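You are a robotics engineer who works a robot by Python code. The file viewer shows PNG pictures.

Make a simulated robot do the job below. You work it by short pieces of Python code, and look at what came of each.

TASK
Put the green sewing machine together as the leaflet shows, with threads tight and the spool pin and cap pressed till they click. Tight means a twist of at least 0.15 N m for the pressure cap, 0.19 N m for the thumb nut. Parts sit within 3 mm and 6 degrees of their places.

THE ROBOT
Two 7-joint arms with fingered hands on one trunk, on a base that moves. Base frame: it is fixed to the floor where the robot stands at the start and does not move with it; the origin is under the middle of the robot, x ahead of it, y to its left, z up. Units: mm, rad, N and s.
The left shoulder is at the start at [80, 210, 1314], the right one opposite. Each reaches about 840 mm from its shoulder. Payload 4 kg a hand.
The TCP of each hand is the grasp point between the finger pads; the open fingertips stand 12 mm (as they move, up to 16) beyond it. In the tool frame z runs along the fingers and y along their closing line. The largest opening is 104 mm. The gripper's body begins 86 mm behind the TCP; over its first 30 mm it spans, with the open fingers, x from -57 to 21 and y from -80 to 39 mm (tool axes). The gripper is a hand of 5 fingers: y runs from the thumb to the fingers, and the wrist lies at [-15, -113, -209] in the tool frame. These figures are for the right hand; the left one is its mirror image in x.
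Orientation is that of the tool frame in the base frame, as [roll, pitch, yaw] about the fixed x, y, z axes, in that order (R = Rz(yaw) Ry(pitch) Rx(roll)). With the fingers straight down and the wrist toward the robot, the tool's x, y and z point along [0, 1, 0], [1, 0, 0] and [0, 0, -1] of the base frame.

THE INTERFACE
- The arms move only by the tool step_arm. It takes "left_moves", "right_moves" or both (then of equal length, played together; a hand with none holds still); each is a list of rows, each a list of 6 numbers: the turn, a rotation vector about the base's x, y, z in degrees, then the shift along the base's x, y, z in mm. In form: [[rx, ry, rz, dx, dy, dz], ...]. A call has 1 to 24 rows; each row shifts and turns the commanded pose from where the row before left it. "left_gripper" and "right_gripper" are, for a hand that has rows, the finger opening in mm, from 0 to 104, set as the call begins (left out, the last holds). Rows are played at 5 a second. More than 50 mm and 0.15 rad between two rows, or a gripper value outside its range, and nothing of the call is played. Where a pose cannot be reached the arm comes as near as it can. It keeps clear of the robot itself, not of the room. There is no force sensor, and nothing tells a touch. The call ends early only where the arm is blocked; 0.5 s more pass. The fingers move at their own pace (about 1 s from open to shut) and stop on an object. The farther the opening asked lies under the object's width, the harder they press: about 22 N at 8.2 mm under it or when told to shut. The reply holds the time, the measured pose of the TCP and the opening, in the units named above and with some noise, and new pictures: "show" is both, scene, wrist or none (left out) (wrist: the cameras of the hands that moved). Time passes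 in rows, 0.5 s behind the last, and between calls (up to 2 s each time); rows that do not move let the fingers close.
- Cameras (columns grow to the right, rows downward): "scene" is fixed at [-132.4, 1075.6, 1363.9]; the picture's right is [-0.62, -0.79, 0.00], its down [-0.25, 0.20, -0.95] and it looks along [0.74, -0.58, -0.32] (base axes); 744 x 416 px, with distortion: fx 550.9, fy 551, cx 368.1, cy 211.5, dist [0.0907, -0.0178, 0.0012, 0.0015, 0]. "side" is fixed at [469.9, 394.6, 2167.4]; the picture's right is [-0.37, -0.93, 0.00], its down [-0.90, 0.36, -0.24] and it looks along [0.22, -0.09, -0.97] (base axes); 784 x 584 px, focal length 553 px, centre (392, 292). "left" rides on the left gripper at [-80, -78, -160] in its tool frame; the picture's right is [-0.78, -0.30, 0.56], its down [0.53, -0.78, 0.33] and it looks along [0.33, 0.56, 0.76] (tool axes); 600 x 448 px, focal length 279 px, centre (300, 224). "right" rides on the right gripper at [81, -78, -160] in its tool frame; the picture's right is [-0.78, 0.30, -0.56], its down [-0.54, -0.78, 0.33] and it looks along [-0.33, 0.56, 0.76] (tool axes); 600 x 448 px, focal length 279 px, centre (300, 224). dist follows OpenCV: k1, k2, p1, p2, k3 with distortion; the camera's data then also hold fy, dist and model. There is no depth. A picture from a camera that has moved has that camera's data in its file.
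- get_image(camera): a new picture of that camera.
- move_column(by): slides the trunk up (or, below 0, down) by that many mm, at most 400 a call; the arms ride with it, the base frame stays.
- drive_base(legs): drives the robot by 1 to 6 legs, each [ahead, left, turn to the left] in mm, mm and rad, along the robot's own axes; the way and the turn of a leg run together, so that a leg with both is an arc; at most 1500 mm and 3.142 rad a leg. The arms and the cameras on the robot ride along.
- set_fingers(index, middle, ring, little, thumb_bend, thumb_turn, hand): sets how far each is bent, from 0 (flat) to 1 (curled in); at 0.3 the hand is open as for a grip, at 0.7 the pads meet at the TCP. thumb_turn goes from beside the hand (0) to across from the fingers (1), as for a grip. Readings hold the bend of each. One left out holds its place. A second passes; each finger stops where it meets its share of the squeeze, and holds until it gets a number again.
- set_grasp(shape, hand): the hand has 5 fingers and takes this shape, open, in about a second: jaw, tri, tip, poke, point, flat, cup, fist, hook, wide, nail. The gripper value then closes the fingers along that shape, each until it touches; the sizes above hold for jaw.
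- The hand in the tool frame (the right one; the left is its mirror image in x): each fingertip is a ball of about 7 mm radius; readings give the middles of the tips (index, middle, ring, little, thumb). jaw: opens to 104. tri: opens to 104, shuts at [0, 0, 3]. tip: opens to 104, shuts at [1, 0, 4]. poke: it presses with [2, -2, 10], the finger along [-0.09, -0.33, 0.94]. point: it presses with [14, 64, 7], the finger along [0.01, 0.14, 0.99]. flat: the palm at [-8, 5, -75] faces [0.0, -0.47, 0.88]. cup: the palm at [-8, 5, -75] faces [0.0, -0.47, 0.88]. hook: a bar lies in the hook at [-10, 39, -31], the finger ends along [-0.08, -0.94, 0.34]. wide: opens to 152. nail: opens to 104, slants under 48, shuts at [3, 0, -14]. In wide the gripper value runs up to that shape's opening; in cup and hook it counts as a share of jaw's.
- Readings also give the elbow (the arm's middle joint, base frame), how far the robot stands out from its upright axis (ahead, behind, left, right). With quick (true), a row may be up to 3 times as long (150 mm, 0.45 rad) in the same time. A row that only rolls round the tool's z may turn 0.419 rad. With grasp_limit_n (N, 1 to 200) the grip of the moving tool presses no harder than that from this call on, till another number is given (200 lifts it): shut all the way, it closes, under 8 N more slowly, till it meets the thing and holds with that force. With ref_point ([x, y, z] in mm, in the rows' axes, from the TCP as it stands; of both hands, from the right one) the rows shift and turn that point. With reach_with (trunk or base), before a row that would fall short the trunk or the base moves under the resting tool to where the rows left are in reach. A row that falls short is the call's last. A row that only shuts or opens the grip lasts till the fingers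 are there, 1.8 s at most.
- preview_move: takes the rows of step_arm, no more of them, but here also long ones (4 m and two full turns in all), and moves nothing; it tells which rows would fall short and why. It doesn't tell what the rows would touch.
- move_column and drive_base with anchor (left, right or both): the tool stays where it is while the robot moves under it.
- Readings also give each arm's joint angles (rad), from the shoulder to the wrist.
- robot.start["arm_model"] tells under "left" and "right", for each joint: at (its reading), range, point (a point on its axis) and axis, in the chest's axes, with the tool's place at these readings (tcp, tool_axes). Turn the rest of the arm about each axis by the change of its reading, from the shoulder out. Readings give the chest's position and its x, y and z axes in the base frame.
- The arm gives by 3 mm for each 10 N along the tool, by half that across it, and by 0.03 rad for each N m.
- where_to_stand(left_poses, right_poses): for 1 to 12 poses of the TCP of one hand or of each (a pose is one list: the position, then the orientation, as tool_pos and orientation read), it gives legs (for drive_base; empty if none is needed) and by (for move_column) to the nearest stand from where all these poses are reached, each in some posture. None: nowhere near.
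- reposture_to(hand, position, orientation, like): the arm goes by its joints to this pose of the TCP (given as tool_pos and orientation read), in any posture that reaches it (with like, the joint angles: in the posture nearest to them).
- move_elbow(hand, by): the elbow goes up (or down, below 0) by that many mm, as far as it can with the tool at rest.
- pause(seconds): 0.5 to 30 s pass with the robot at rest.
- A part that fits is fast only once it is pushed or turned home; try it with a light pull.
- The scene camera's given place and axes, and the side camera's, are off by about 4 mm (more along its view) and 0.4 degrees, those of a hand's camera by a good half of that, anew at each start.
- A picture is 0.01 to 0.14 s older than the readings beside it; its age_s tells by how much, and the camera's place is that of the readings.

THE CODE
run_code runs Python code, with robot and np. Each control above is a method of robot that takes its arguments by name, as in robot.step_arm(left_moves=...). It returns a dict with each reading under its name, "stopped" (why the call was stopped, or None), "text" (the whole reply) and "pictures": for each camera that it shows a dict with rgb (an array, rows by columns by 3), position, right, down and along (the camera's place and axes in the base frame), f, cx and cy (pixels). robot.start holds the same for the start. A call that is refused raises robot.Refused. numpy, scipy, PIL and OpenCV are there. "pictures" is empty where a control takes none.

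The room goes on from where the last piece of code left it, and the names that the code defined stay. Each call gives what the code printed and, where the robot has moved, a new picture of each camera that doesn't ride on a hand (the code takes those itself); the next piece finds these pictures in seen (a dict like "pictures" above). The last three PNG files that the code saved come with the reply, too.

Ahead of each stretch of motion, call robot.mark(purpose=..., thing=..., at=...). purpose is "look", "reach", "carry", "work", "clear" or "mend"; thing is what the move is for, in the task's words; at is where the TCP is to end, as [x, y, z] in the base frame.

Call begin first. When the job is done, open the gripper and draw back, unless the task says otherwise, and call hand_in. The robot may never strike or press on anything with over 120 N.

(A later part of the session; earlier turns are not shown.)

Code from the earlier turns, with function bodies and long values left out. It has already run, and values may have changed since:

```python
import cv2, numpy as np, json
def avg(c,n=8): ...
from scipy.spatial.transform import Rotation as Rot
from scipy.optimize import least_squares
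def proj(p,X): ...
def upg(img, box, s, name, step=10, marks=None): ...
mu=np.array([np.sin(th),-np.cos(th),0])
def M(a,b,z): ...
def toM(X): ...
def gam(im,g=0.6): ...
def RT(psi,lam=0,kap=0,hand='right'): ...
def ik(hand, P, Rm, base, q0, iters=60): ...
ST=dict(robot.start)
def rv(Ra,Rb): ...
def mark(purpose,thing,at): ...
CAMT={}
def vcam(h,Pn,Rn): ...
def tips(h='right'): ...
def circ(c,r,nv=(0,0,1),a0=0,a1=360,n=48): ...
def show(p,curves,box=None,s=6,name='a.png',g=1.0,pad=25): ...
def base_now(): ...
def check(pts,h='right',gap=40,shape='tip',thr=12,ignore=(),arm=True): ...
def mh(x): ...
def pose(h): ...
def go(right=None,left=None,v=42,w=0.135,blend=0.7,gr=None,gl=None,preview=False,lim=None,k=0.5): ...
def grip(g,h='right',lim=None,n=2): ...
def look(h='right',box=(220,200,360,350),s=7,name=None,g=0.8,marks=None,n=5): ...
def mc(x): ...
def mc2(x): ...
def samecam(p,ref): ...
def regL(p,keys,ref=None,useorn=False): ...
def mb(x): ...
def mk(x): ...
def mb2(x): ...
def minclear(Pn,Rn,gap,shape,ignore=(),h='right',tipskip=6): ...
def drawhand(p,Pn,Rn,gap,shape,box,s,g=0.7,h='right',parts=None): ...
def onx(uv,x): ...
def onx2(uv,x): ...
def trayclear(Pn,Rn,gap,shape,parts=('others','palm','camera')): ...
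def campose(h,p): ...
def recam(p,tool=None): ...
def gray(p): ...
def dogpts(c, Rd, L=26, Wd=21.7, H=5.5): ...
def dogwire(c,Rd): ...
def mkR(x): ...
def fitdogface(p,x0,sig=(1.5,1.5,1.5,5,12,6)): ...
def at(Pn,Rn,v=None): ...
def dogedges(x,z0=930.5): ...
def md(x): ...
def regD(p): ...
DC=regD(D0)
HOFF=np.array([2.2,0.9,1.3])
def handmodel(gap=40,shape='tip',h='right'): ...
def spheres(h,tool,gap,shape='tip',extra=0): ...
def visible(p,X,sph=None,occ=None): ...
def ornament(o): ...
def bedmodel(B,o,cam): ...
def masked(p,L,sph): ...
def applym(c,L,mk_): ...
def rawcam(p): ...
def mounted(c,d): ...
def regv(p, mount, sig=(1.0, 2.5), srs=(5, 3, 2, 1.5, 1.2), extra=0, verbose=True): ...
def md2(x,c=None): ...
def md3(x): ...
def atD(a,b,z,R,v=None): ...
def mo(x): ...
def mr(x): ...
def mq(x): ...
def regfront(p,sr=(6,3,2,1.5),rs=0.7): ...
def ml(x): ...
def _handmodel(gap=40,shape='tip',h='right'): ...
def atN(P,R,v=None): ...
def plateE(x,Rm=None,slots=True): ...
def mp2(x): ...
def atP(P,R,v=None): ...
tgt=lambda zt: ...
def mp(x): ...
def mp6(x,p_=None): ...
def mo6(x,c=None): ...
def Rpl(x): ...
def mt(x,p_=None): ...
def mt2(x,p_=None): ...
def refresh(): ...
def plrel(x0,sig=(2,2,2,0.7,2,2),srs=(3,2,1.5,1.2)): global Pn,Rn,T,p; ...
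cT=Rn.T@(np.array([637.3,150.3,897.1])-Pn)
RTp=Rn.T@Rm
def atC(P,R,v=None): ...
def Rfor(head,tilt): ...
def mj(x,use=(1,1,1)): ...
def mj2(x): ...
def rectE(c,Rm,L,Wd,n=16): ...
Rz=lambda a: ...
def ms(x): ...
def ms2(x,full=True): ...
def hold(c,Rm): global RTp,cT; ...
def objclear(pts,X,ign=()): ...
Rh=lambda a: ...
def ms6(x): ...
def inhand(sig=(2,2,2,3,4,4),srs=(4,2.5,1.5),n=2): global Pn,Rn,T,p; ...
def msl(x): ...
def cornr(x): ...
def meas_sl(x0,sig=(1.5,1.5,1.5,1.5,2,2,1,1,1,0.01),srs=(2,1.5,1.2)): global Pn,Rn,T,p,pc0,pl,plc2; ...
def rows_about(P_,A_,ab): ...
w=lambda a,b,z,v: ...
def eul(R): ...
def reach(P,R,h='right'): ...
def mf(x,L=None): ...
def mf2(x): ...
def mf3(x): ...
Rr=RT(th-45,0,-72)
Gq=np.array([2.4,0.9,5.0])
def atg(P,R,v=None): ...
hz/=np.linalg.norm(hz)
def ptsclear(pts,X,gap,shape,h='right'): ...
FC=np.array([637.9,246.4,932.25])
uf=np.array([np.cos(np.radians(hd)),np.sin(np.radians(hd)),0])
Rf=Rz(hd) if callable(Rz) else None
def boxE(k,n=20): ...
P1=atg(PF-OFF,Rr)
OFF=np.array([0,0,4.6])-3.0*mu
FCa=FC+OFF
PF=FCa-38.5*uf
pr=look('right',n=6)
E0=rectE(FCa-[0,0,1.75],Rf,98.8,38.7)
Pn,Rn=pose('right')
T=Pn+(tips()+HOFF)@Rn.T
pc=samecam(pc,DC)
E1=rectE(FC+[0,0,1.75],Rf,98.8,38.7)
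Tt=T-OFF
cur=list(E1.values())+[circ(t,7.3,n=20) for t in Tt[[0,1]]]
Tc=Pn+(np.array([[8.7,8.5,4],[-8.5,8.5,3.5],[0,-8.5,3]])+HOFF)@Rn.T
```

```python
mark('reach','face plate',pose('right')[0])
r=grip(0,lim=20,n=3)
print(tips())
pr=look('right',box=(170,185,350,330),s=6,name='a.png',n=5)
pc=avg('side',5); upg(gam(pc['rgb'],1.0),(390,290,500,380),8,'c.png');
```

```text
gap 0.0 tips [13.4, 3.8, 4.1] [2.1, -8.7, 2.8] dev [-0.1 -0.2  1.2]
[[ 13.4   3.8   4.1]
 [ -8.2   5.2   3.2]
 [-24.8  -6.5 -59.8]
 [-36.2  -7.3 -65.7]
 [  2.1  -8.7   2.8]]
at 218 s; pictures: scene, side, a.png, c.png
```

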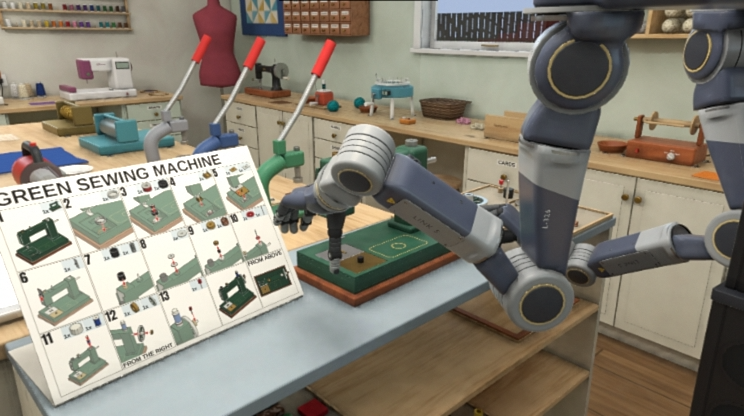

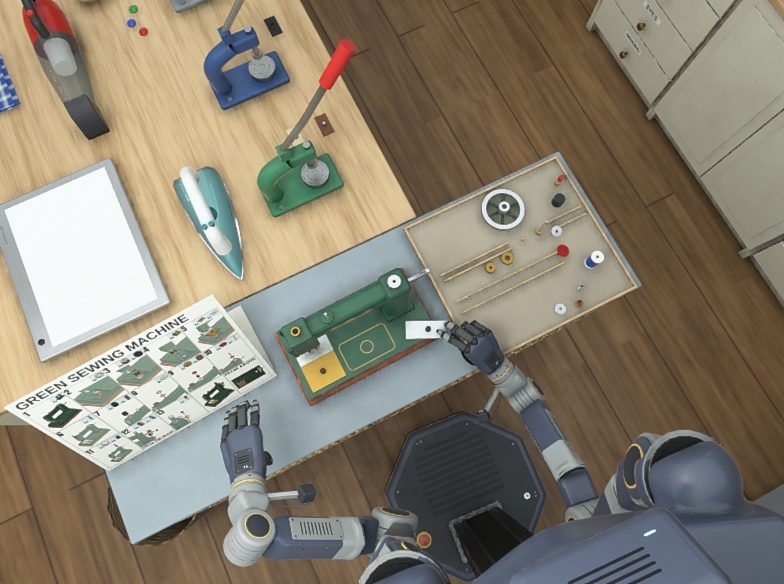

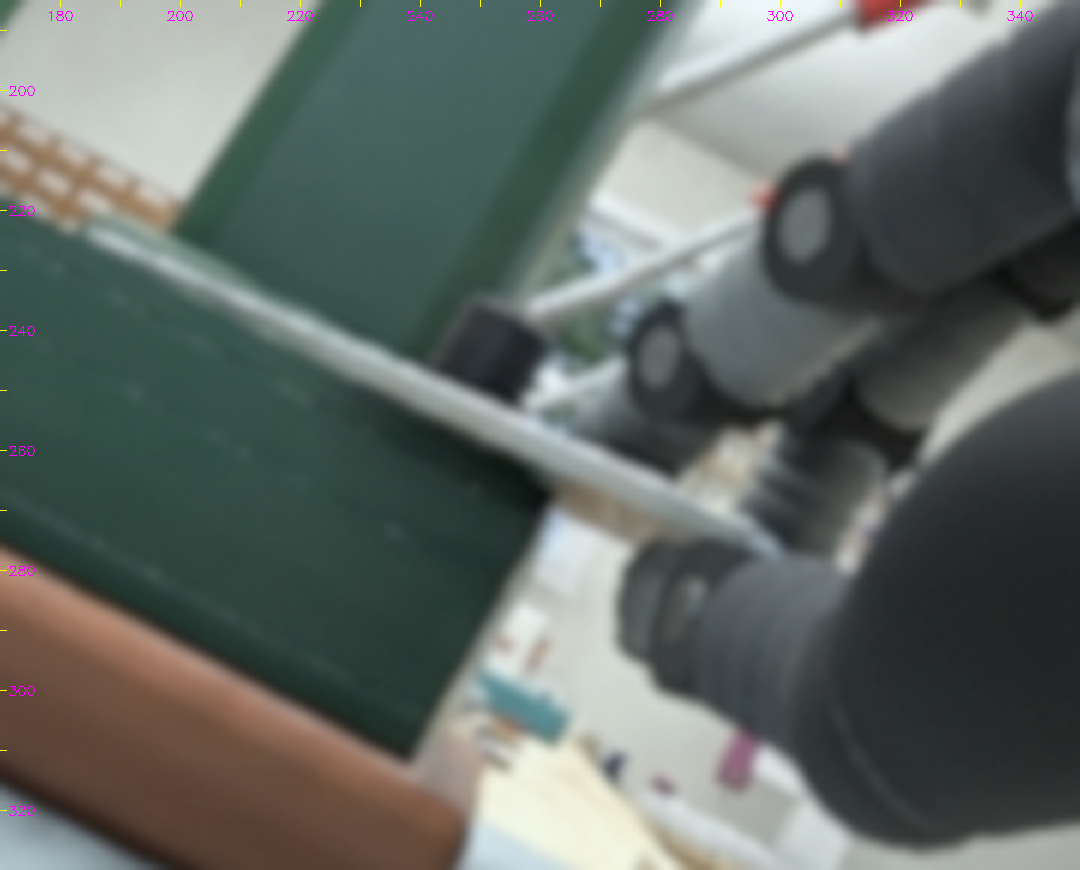

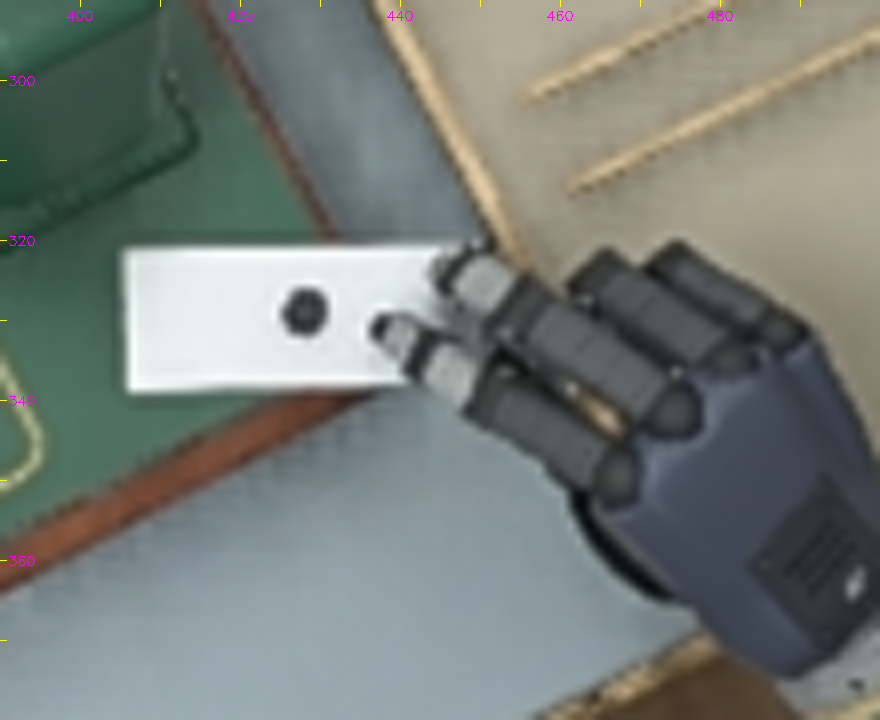

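```python
Pfin=M(24,102,1200)
mark('carry','face plate',Pfin)
go(right=[atg(PF+[0,0,45]-6*hz,Rr,12)],k=0.3)
print(tips())
pr=look('right',box=(130,165,350,350),s=5,name='a.png',n=5)
pc=avg('side',5); upg(gam(pc['rgb'],1.0),(390,290,500,380),8,'c.png');
```

```text
right n 6 at [616.3 206.5 982. ] err [ 0.4  0.5 -0.5] [-0.28 -0.03 -0.03] gap 0.0 q [ 0.55 -0.42 -0.45  1.52  2.32 -0.91 -2.55] elb [ 132.  111. 1047.]
[[  7.4   4.    4.6]
 [ -7.2   5.6   4.4]
 [-24.8  -5.7 -64.6]
 [-37.8  -4.1 -71.3]
 [  0.5  -7.9   2.5]]
at 219 s; pictures: scene, side, a.png, c.png
```

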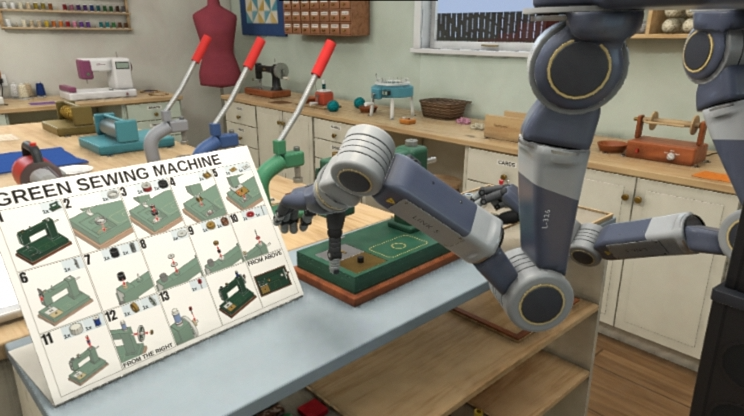

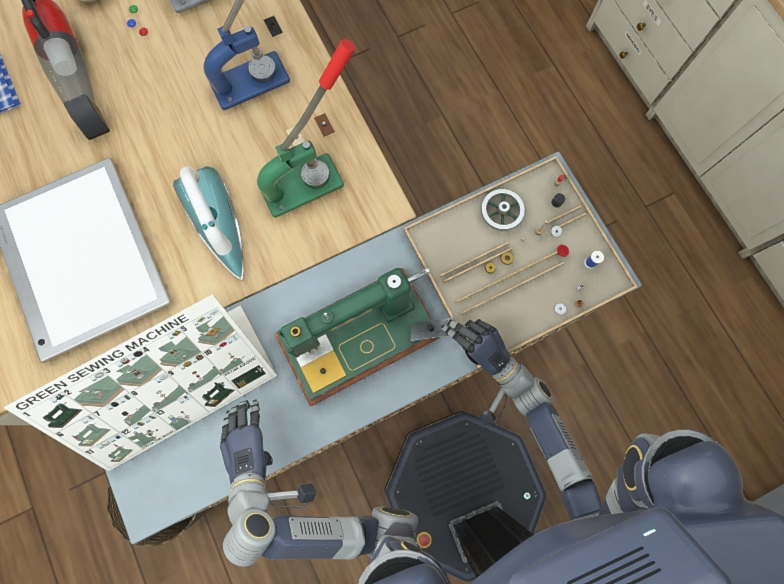

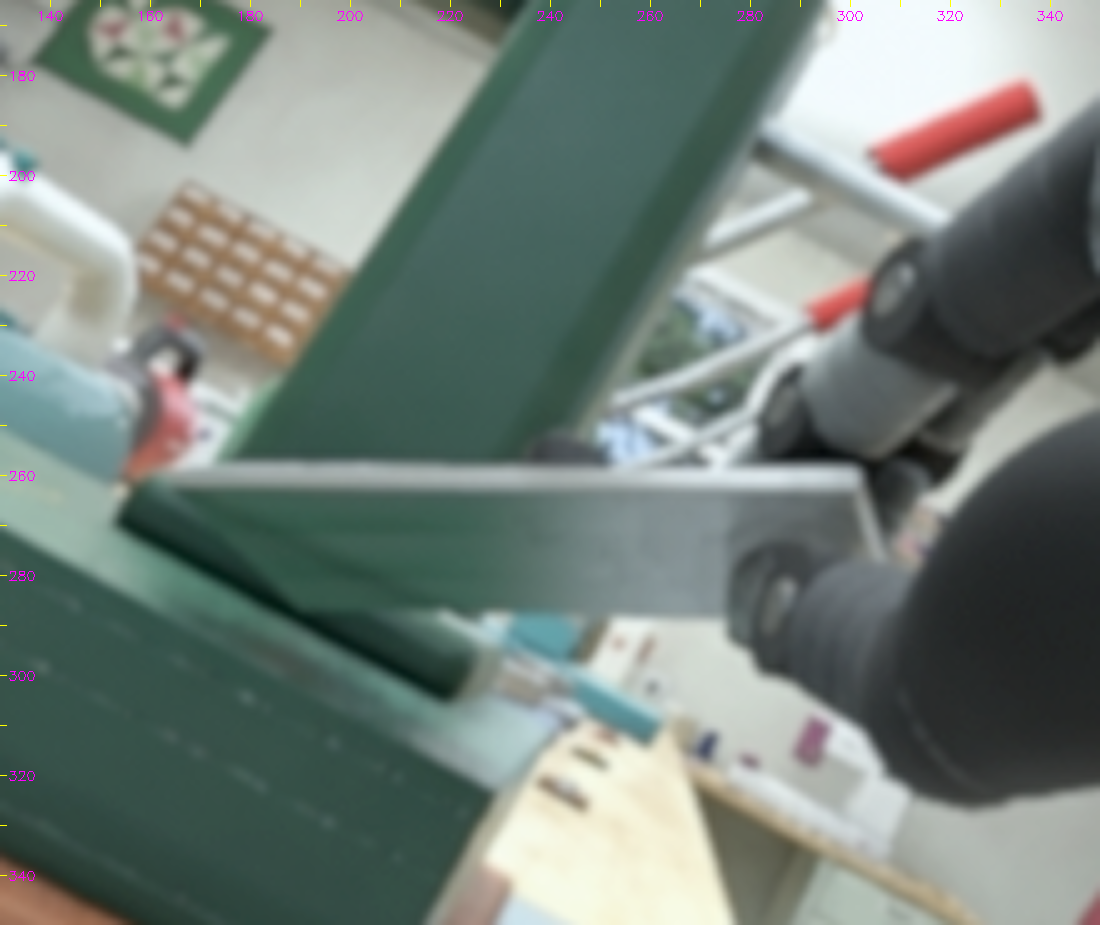

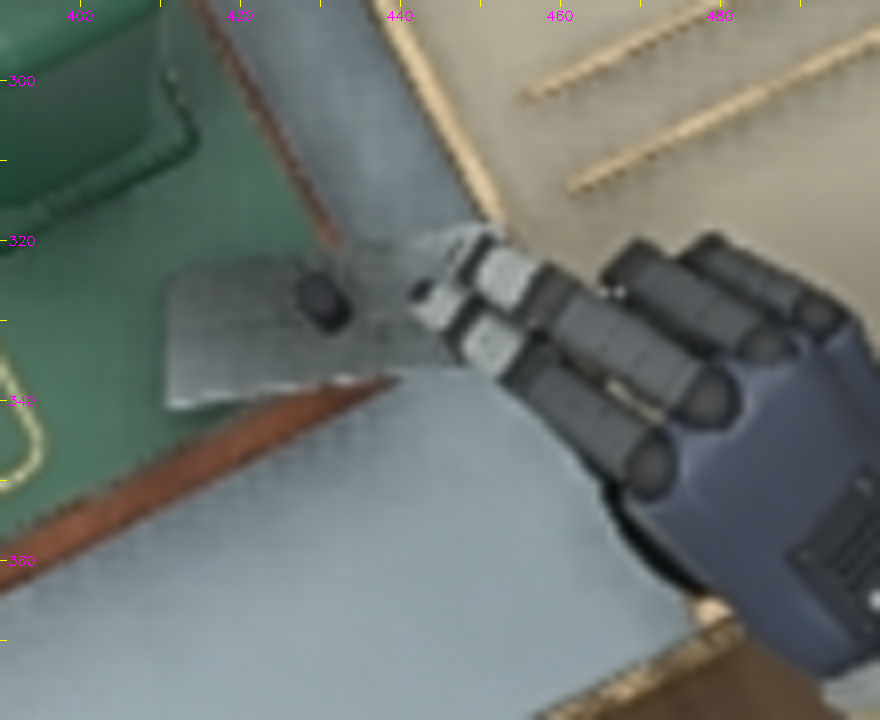

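```python
pcc=samecam(pc,DC)
L_,W_,T_=98.8,38.7,3.5
def corner(x,u,v,w): return np.array(x[:3])+Rot.from_rotvec(x[3:6]).as_matrix()@Rf@[u*L_/2,v*W_/2,w*T_/2]
obs=[(pr,(1,1,-1),(163,262.5)),(pr,(1,-1,-1),(190,287)),(pr,(-1,1,-1),(301,262.5)),(pr,(-1,1,1),(302,258))]
obc=[((1,1,1),(410.7,341.3)),((1,-1,1),(411.7,323.3)),((-1,-1,1),(450.3,317.7))]
def res(x):
    r=[proj(p,corner(x,*k))[0]-uv for p,k,uv in obs]+[(proj(pcc,corner(x,*k)-OFF)[0]-uv)*1.5 for k,uv in obc]
    return np.concatenate(r)
o=least_squares(res,np.r_[FCa+[0,0,25],0,0,0]); x=o.x; print(x.round(3),o.fun.round(1))
Rm=Rot.from_rotvec(x[3:6]).as_matrix()@Rf; hold(x[:3],Rm); print(cT.round(1)); print(RTp.round(3))
print([corner(x,u,v,-1).round(1) for u in(1,-1) for v in(1,-1)])
print('tips in plate',((tips()+HOFF-cT)@RTp).round(1)[[0,1,4]])
```

```text
[631.07  244.087 966.251  -0.346   0.342   0.025] [ 0.7  0.5 -0.7 -0.6 -0.6 -0.1 -1.1 -0.3  1.2 -1.  -1.   1.7  3.2 -1.8]
[27.5 -6.  33.6]
[[ 0.687  0.709  0.16 ]
 [-0.215 -0.013  0.977]
 [ 0.694 -0.706  0.144]]
[array([624.3, 293.5, 947.9]), array([659.8, 280.2, 940. ]), array([601.2, 206.8, 989.4]), array([636.7, 193.5, 981.5])]
tips in plate [[-33.9   6.7   3.8]
 [-44.4  -3.6   3. ]
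 [-37.5   3.4  -9.2]]
at 219 s; pictures: none, as the robot has not moved
```

```python
Pl,Rl=pose('left'); print(eul(Rl), toM(vcam('left',Pl,Rl)['position']), ST['left_joint angles'], ST['left_elbow'])
tg=np.array([M(24,102,1105),M(24,102,1200),M(24,102,1030),[697.5,504.2,1134],[705.4,439.9,1145],[722.3,293.8,1127],[722.3,293.8,1200]])
def leafd(X):
    m=np.array([toM(x) for x in X]); nb=np.array([-(1142-882),(239-90)]); nb=nb/np.linalg.norm(nb)
    d=(m[:,1]-90)*nb[0]+(m[:,2]-882)*nb[1]; return np.where(m[:,0]<-30,d,999)
def lpose(C,psi,kap,lam=0):
    R=RT(psi,lam,kap,'left'); return np.array(C)-R@CAMT['left'][0],R
hm=np.vstack(list(handmodel(100,'jaw','left').values()))
for C in (M(-75,-85,1225),M(-100,-50,1220)):
  for psi in (-25,-10,5,20):
    for kap in (-15,-30,-45):
        P_,R_=lpose(C,psi,kap); cam=vcam('left',P_,R_); uv=proj(cam,tg)
        q,e,el=ik('left',P_,R_,base_now(),ST['left_joint angles'])
        X=P_+hm[:,:3]@R_.T
        print(toM(C).round(),psi,kap,toM(P_).round(),uv.round().astype(int).tolist(),'ik',round(e,3),'leaf',round((leafd(X)-hm[:,3]).min()),'amax',round(max(toM(x)[0] for x in X)))
```

```text
[2.88172697249337, 0.0036574944813840826, 1.4845998828594285] [ -50.054 -153.653 1166.872] [0.667, 0.14, 0.356, 2.065, 0.745, -1.669, -0.834] [274.7, 471.7, 1013.2]
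[ -75.  -85. 1225.] -25 -15 [ -82.   57. 1091.] [[339, 140], [258, 33], [379, 193], [339, 85], [378, 11], [481, -91], [457, -211]] ik 0.0 leaf 79 amax -51
[ -75.  -85. 1225.] -25 -30 [ -66.   83. 1126.] [[383, 202], [313, 107], [424, 259], [384, 152], [425, 90], [525, 8], [498, -75]] ik 0.0 leaf 84 amax -38
[ -75.  -85. 1225.] -25 -45 [ -55.  101. 1167.] [[427, 269], [358, 171], [476, 338], [430, 217], [473, 160], [579, 87], [543, 20]] ik 0.0 leaf 103 amax -31
[ -75.  -85. 1225.] -10 -15 [-118.   50. 1091.] [[400, 95], [331, -42], [433, 160], [413, 29], [482, -66], [672, -227], [699, -459]] ik 0.0 leaf 85 amax -73
[ -75.  -85. 1225.] -10 -30 [-109.   80. 1126.] [[447, 163], [382, 49], [485, 230], [460, 105], [527, 27], [712, -103], [704, -245]] ik 0.0 leaf 88 amax -74
[ -75.  -85. 1225.] -10 -45 [-104.  100. 1167.] [[501, 234], [429, 121], [551, 312], [512, 176], [583, 104], [785, -12], [744, -118]] ik 0.0 leaf 105 amax -74
[ -75.  -85. 1225.] 5 -15 [-152.   34. 1091.] [[485, 48], [437, -145], [505, 131], [521, -39], [660, -184], [1168, -553], [1668, -1436]] ik 0.0 leaf 101 amax -70
[ -75.  -85. 1225.] 5 -30 [-151.   65. 1126.] [[537, 123], [480, -29], [568, 205], [571, 47], [706, -72], [1221, -382], [1404, -817]] ik 0.0 leaf 102 amax -70
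[ -75.  -85. 1225.] 5 -45 [-150.   86. 1167.] [[606, 198], [528, 56], [659, 293], [638, 124], [786, 14], [1411, -292], [1405, -565]] ik 0.0 leaf 119 amax -70
[ -75.  -85. 1225.] 20 -15 [-180.   10. 1091.] [[613, -8], [628, -322], [607, 106], [710, -139], [1091, -441], [8428, -5106], [-2254, 2492]] ik 0.0 leaf 123 amax -68
[ -75.  -85. 1225.] 20 -30 [-187.   40. 1126.] [[681, 73], [652, -159], [694, 185], [774, -41], [1169, -302], [22037, -11312], [-3384, 3060]] ik 0.0 leaf 125 amax -67
[ -75.  -85. 1225.] 20 -45 [-192.   61. 1167.] [[788, 153], [701, -53], [844, 284], [886, 39], [1378, -224], [-8878, 4131], [-3846, 2958]] ik 0.0 leaf 142 amax -67
[-100.  -50. 1220.] -25 -15 [-107.   92. 1086.] [[386, 110], [308, -28], [423, 175], [389, 45], [434, -39], [543, -149], [532, -303]] ik 0.0 leaf 46 amax -76
[-100.  -50. 1220.] -25 -30 [ -91.  118. 1121.] [[432, 177], [361, 59], [473, 244], [435, 119], [480, 49], [585, -38], [561, -138]] ik 0.0 leaf 52 amax -63
[-100.  -50. 1220.] -25 -45 [ -80.  136. 1162.] [[483, 247], [407, 130], [536, 327], [485, 187], [532, 123], [643, 47], [605, -31]] ik 0.0 leaf 70 amax -56
[-100.  -50. 1220.] -10 -15 [-143.   85. 1086.] [[463, 65], [403, -125], [488, 146], [485, -19], [576, -140], [816, -342], [918, -708]] ik 0.0 leaf 52 amax -98
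[-100.  -50. 1220.] -10 -30 [-134.  115. 1121.] [[514, 138], [449, -13], [548, 219], [533, 65], [620, -33], [851, -195], [871, -400]] ik 0.0 leaf 56 amax -99
[-100.  -50. 1220.] -10 -45 [-129.  135. 1162.] [[579, 212], [496, 70], [634, 308], [594, 140], [685, 50], [940, -97], [900, -238]] ik 0.0 leaf 73 amax -99
[-100.  -50. 1220.] 5 -15 [-177.   69. 1086.] [[575, 14], [566, -282], [579, 122], [642, -106], [871, -329], [1841, -1028], [5884, -5865]] ik 0.0 leaf 68 amax -95
[-100.  -50. 1220.] 5 -30 [-176.  100. 1121.] [[639, 93], [596, -128], [659, 200], [699, -11], [922, -194], [1934, -799], [3011, -2190]] ik 0.0 leaf 70 amax -95
[-100.  -50. 1220.] 5 -45 [-175.  121. 1162.] [[735, 172], [643, -26], [794, 300], [791, 69], [1042, -103], [2434, -779], [2715, -1496]] ik 0.0 leaf 86 amax -95
[-100.  -50. 1220.] 20 -15 [-205.   45. 1086.] [[767, -51], [975, -664], [714, 105], [975, -267], [2039, -1022], [-3448, 2413], [-930, 1201]] ik 0.0 leaf 90 amax -93
[-100.  -50. 1220.] 20 -30 [-212.   75. 1121.] [[873, 30], [942, -392], [847, 189], [1087, -166], [2339, -898], [-2428, 1577], [-1060, 1208]] ik 0.0 leaf 93 amax -92
[-100.  -50. 1220.] 20 -45 [-217.   96. 1162.] [[1074, 112], [989, -245], [1121, 314], [1330, -98], [3499, -1095], [-1602, 1029], [-1102, 1143]] ik 0.0 leaf 109 amax -92
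at 219 s; pictures: none, as the robot has not moved
```

```python
PL,RL=lpose(M(-118,-108,1228),-26,-35); cam=vcam('left',PL,RL); print(toM(PL),proj(cam,tg).round().astype(int).tolist())
X=PL+hm[:,:3]@RL.T; print('leaf',(leafd(X)-hm[:,3]).min(),max(toM(x)[0] for x in X))
Rv=RT(96.75,45,0)
def slerpR(A,B,t): return Rot.from_rotvec(t*rv(A,B)).as_matrix()@A
P0=pose('right')[0]+pose('right')[1]@Gq
way=[atg(P0+[0,0,45]-8*hz,slerpR(Rr,Rv,0.2)),atg(M(305,-25,1120),slerpR(Rr,Rv,0.65)),atg(M(170,0,1190),Rv),atg(M(25,45,1217),Rv),atg(M(12,100,1217),Rv,25)]
wl=[(PL,RL)]
pts=go(right=way,left=wl,preview=True)
check(pts['right'],gap=0,shape='tri',thr=30)
XP=np.array([[u*L_/2,v*W_/2,0] for u in np.linspace(-1,1,9) for v in(-1,0,1)]+[[0,0,15]])
print(objclear(pts['right'][3:],XP))
print(toM(vcam('right',*way[-1][:2])['position']))
print([np.round((R@RTp)[2],2).tolist() for P,R in pts['right'][::2]])
# hand-hand distance
hr=np.vstack(list(handmodel(0,'tri','right').values()))
print(min((np.linalg.norm((P+hr[:,:3]@R.T)[:,None]-(P2+hm[:,:3]@R2.T)[None],axis=2)-hr[:,3:4]-hm[None,:,3]).min() for (P,R),(P2,R2) in zip(pts['right'],pts['left'])))
print(min((leafd(P2+hm[:,:3]@R2.T)-hm[:,3]).min() for P2,R2 in pts['left']))
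```

```text
[-101.359   66.676 1141.847] [[407, 194], [349, 109], [444, 250], [409, 150], [444, 99], [531, 32], [504, -34]]
leaf 110.82250785393731 -74.21706795555971
19 every row is in reach
left 
clear 19 ikerr 0.0 {} [-0.62  1.2  -0.49  1.13  0.36 -1.25 -0.82]
(9.7, 'head', 15)
[  91.2    -71.898 1278.448]
[[-0.46, 0.19, 0.87], [-0.64, 0.11, 0.76], [-0.81, 0.05, 0.59], [-0.92, 0.01, 0.39], [-0.99, -0.02, 0.16], [-1.0, -0.01, -0.08], [-0.98, -0.0, -0.21], [-0.98, -0.0, -0.21], [-0.98, -0.0, -0.21], [-0.98, -0.0, -0.21]]
54.75510782893451
110.82250785393734
at 219 s; pictures: scene, side
```

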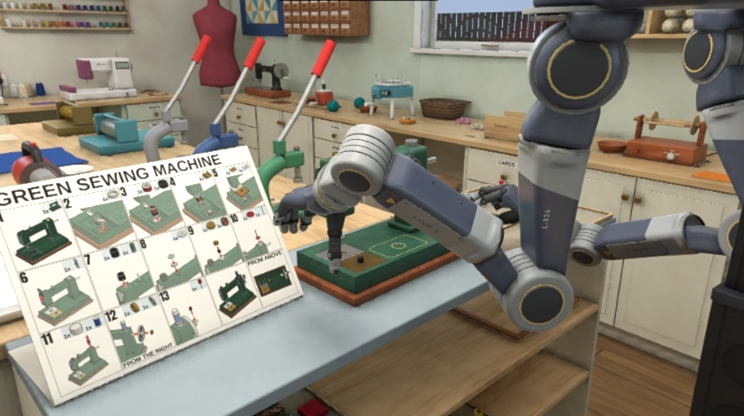

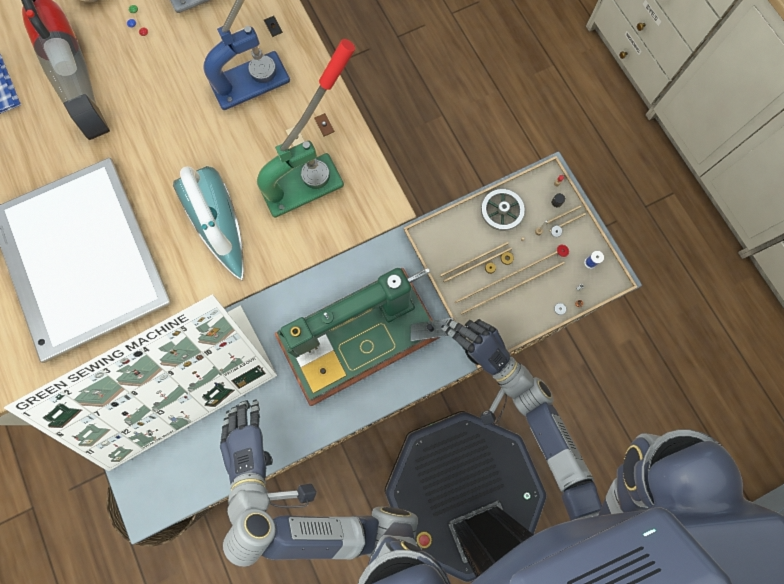

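```python
way=[atg(P0+[0,0,45]-8*hz,slerpR(Rr,Rv,0.2)),atg(M(305,-25,1120),slerpR(Rr,Rv,0.65)),atg(M(170,0,1195),Rv),atg(M(20,35,1222),Rv),atg(M(12,100,1220),Rv,25)]
mark('carry','face plate',way[-1][0])
go(right=way,left=wl,k=0.5)
print(tips())
pr=look('right',box=(0,0,600,448),s=2,name='r.png',n=6)
pl=look('left',box=(280,40,560,300),s=4,name='l.png',n=6)
```

```text
right n 19 at [ 687.1  545.2 1223.8] err [ 0.5  1.7 -1.4] [ 0.21 -0.01  0.15] gap 0.0 q [-0.62  1.21 -0.49  1.14  0.37 -1.26 -0.82] elb [ 482.  195. 1189.]
left n 19 at [ 641.8  652.4 1141.5] err [-0.1 -0.8 -0.3] [-0.1   0.15  0.17] gap 103.8 q [ 0.69  0.56  0.37  1.72  1.1  -1.79 -0.94] elb [ 365.  547. 1049.]
[[  7.9   5.4   4.8]
 [ -6.8   4.7   2.8]
 [-24.8  -5.7 -64.6]
 [-37.8  -4.1 -71.3]
 [  2.2  -7.2   3.1]]
at 224 s; pictures: scene, side, r.png, l.png
```

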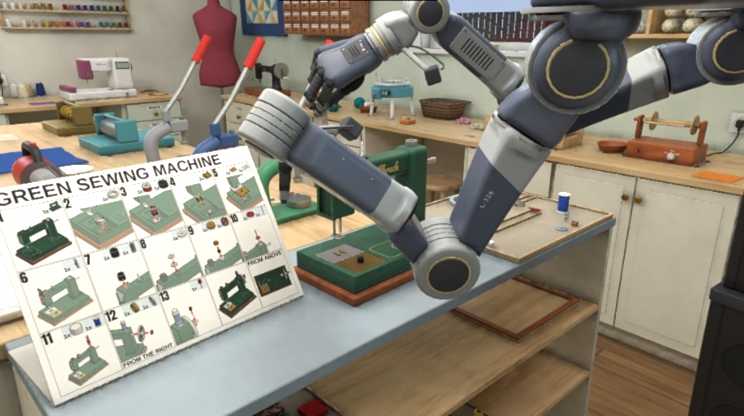

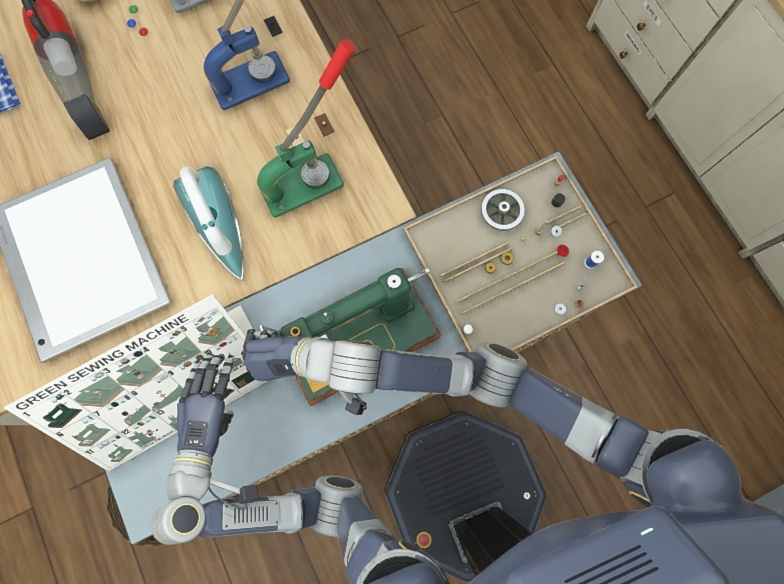

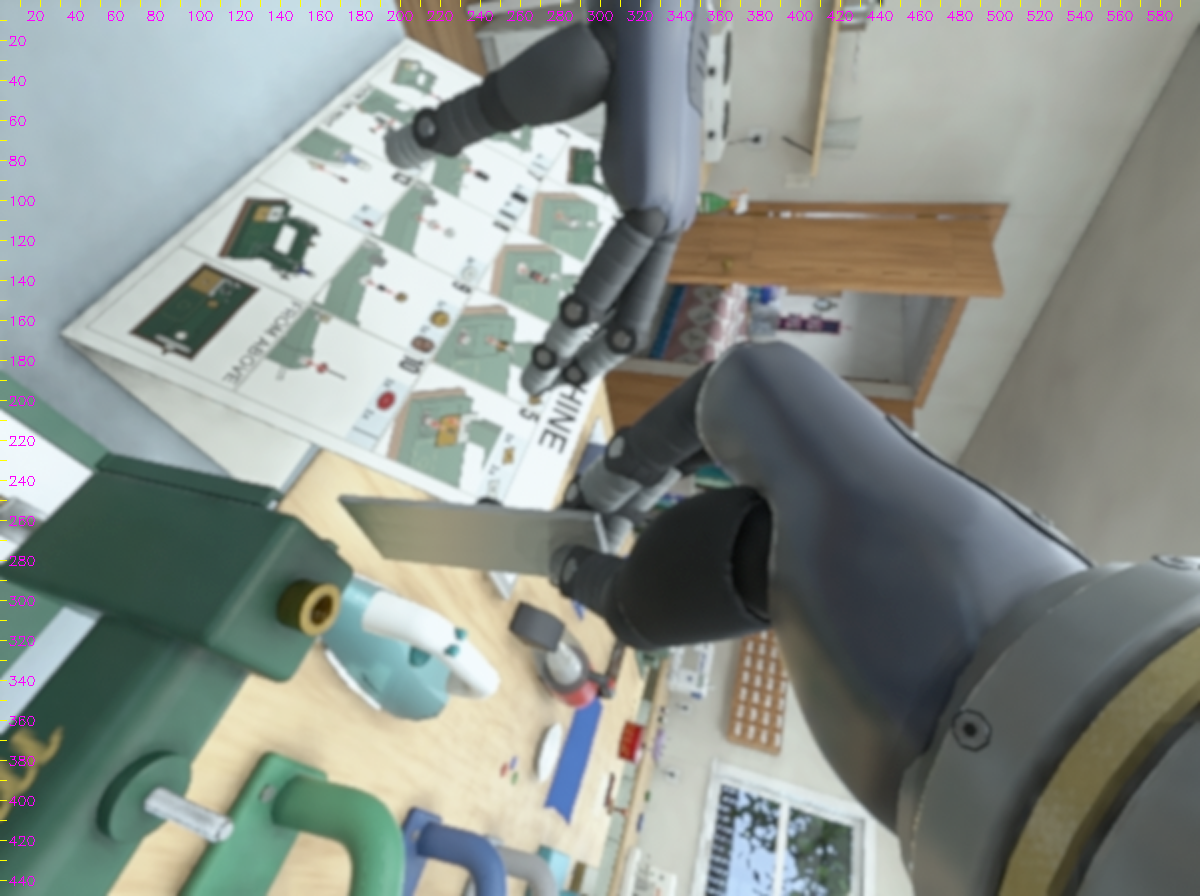

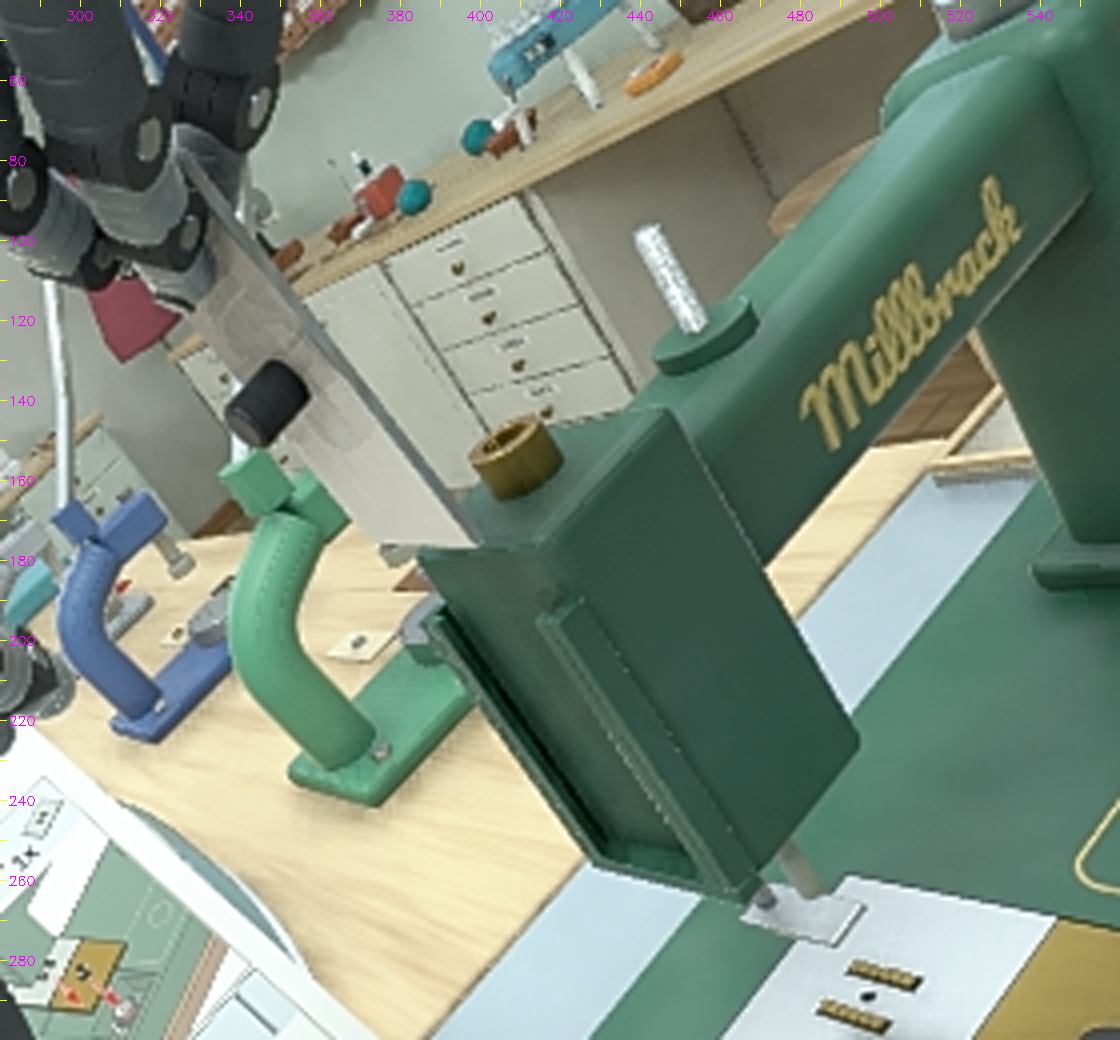

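```python
pl=look('left',n=14); pr=look('right',n=14)
upg(gam(pl['rgb'],0.6),(355,150,445,230),13,'l.png')
upg(gam(pr['rgb'],0.6),(110,215,230,325),10,'r.png')
upg(gam(pl['rgb'],0.55),(410,215,500,285),13,'l2.png');
```

```text
at 224 s; pictures: l.png, r.png, l2.png
```

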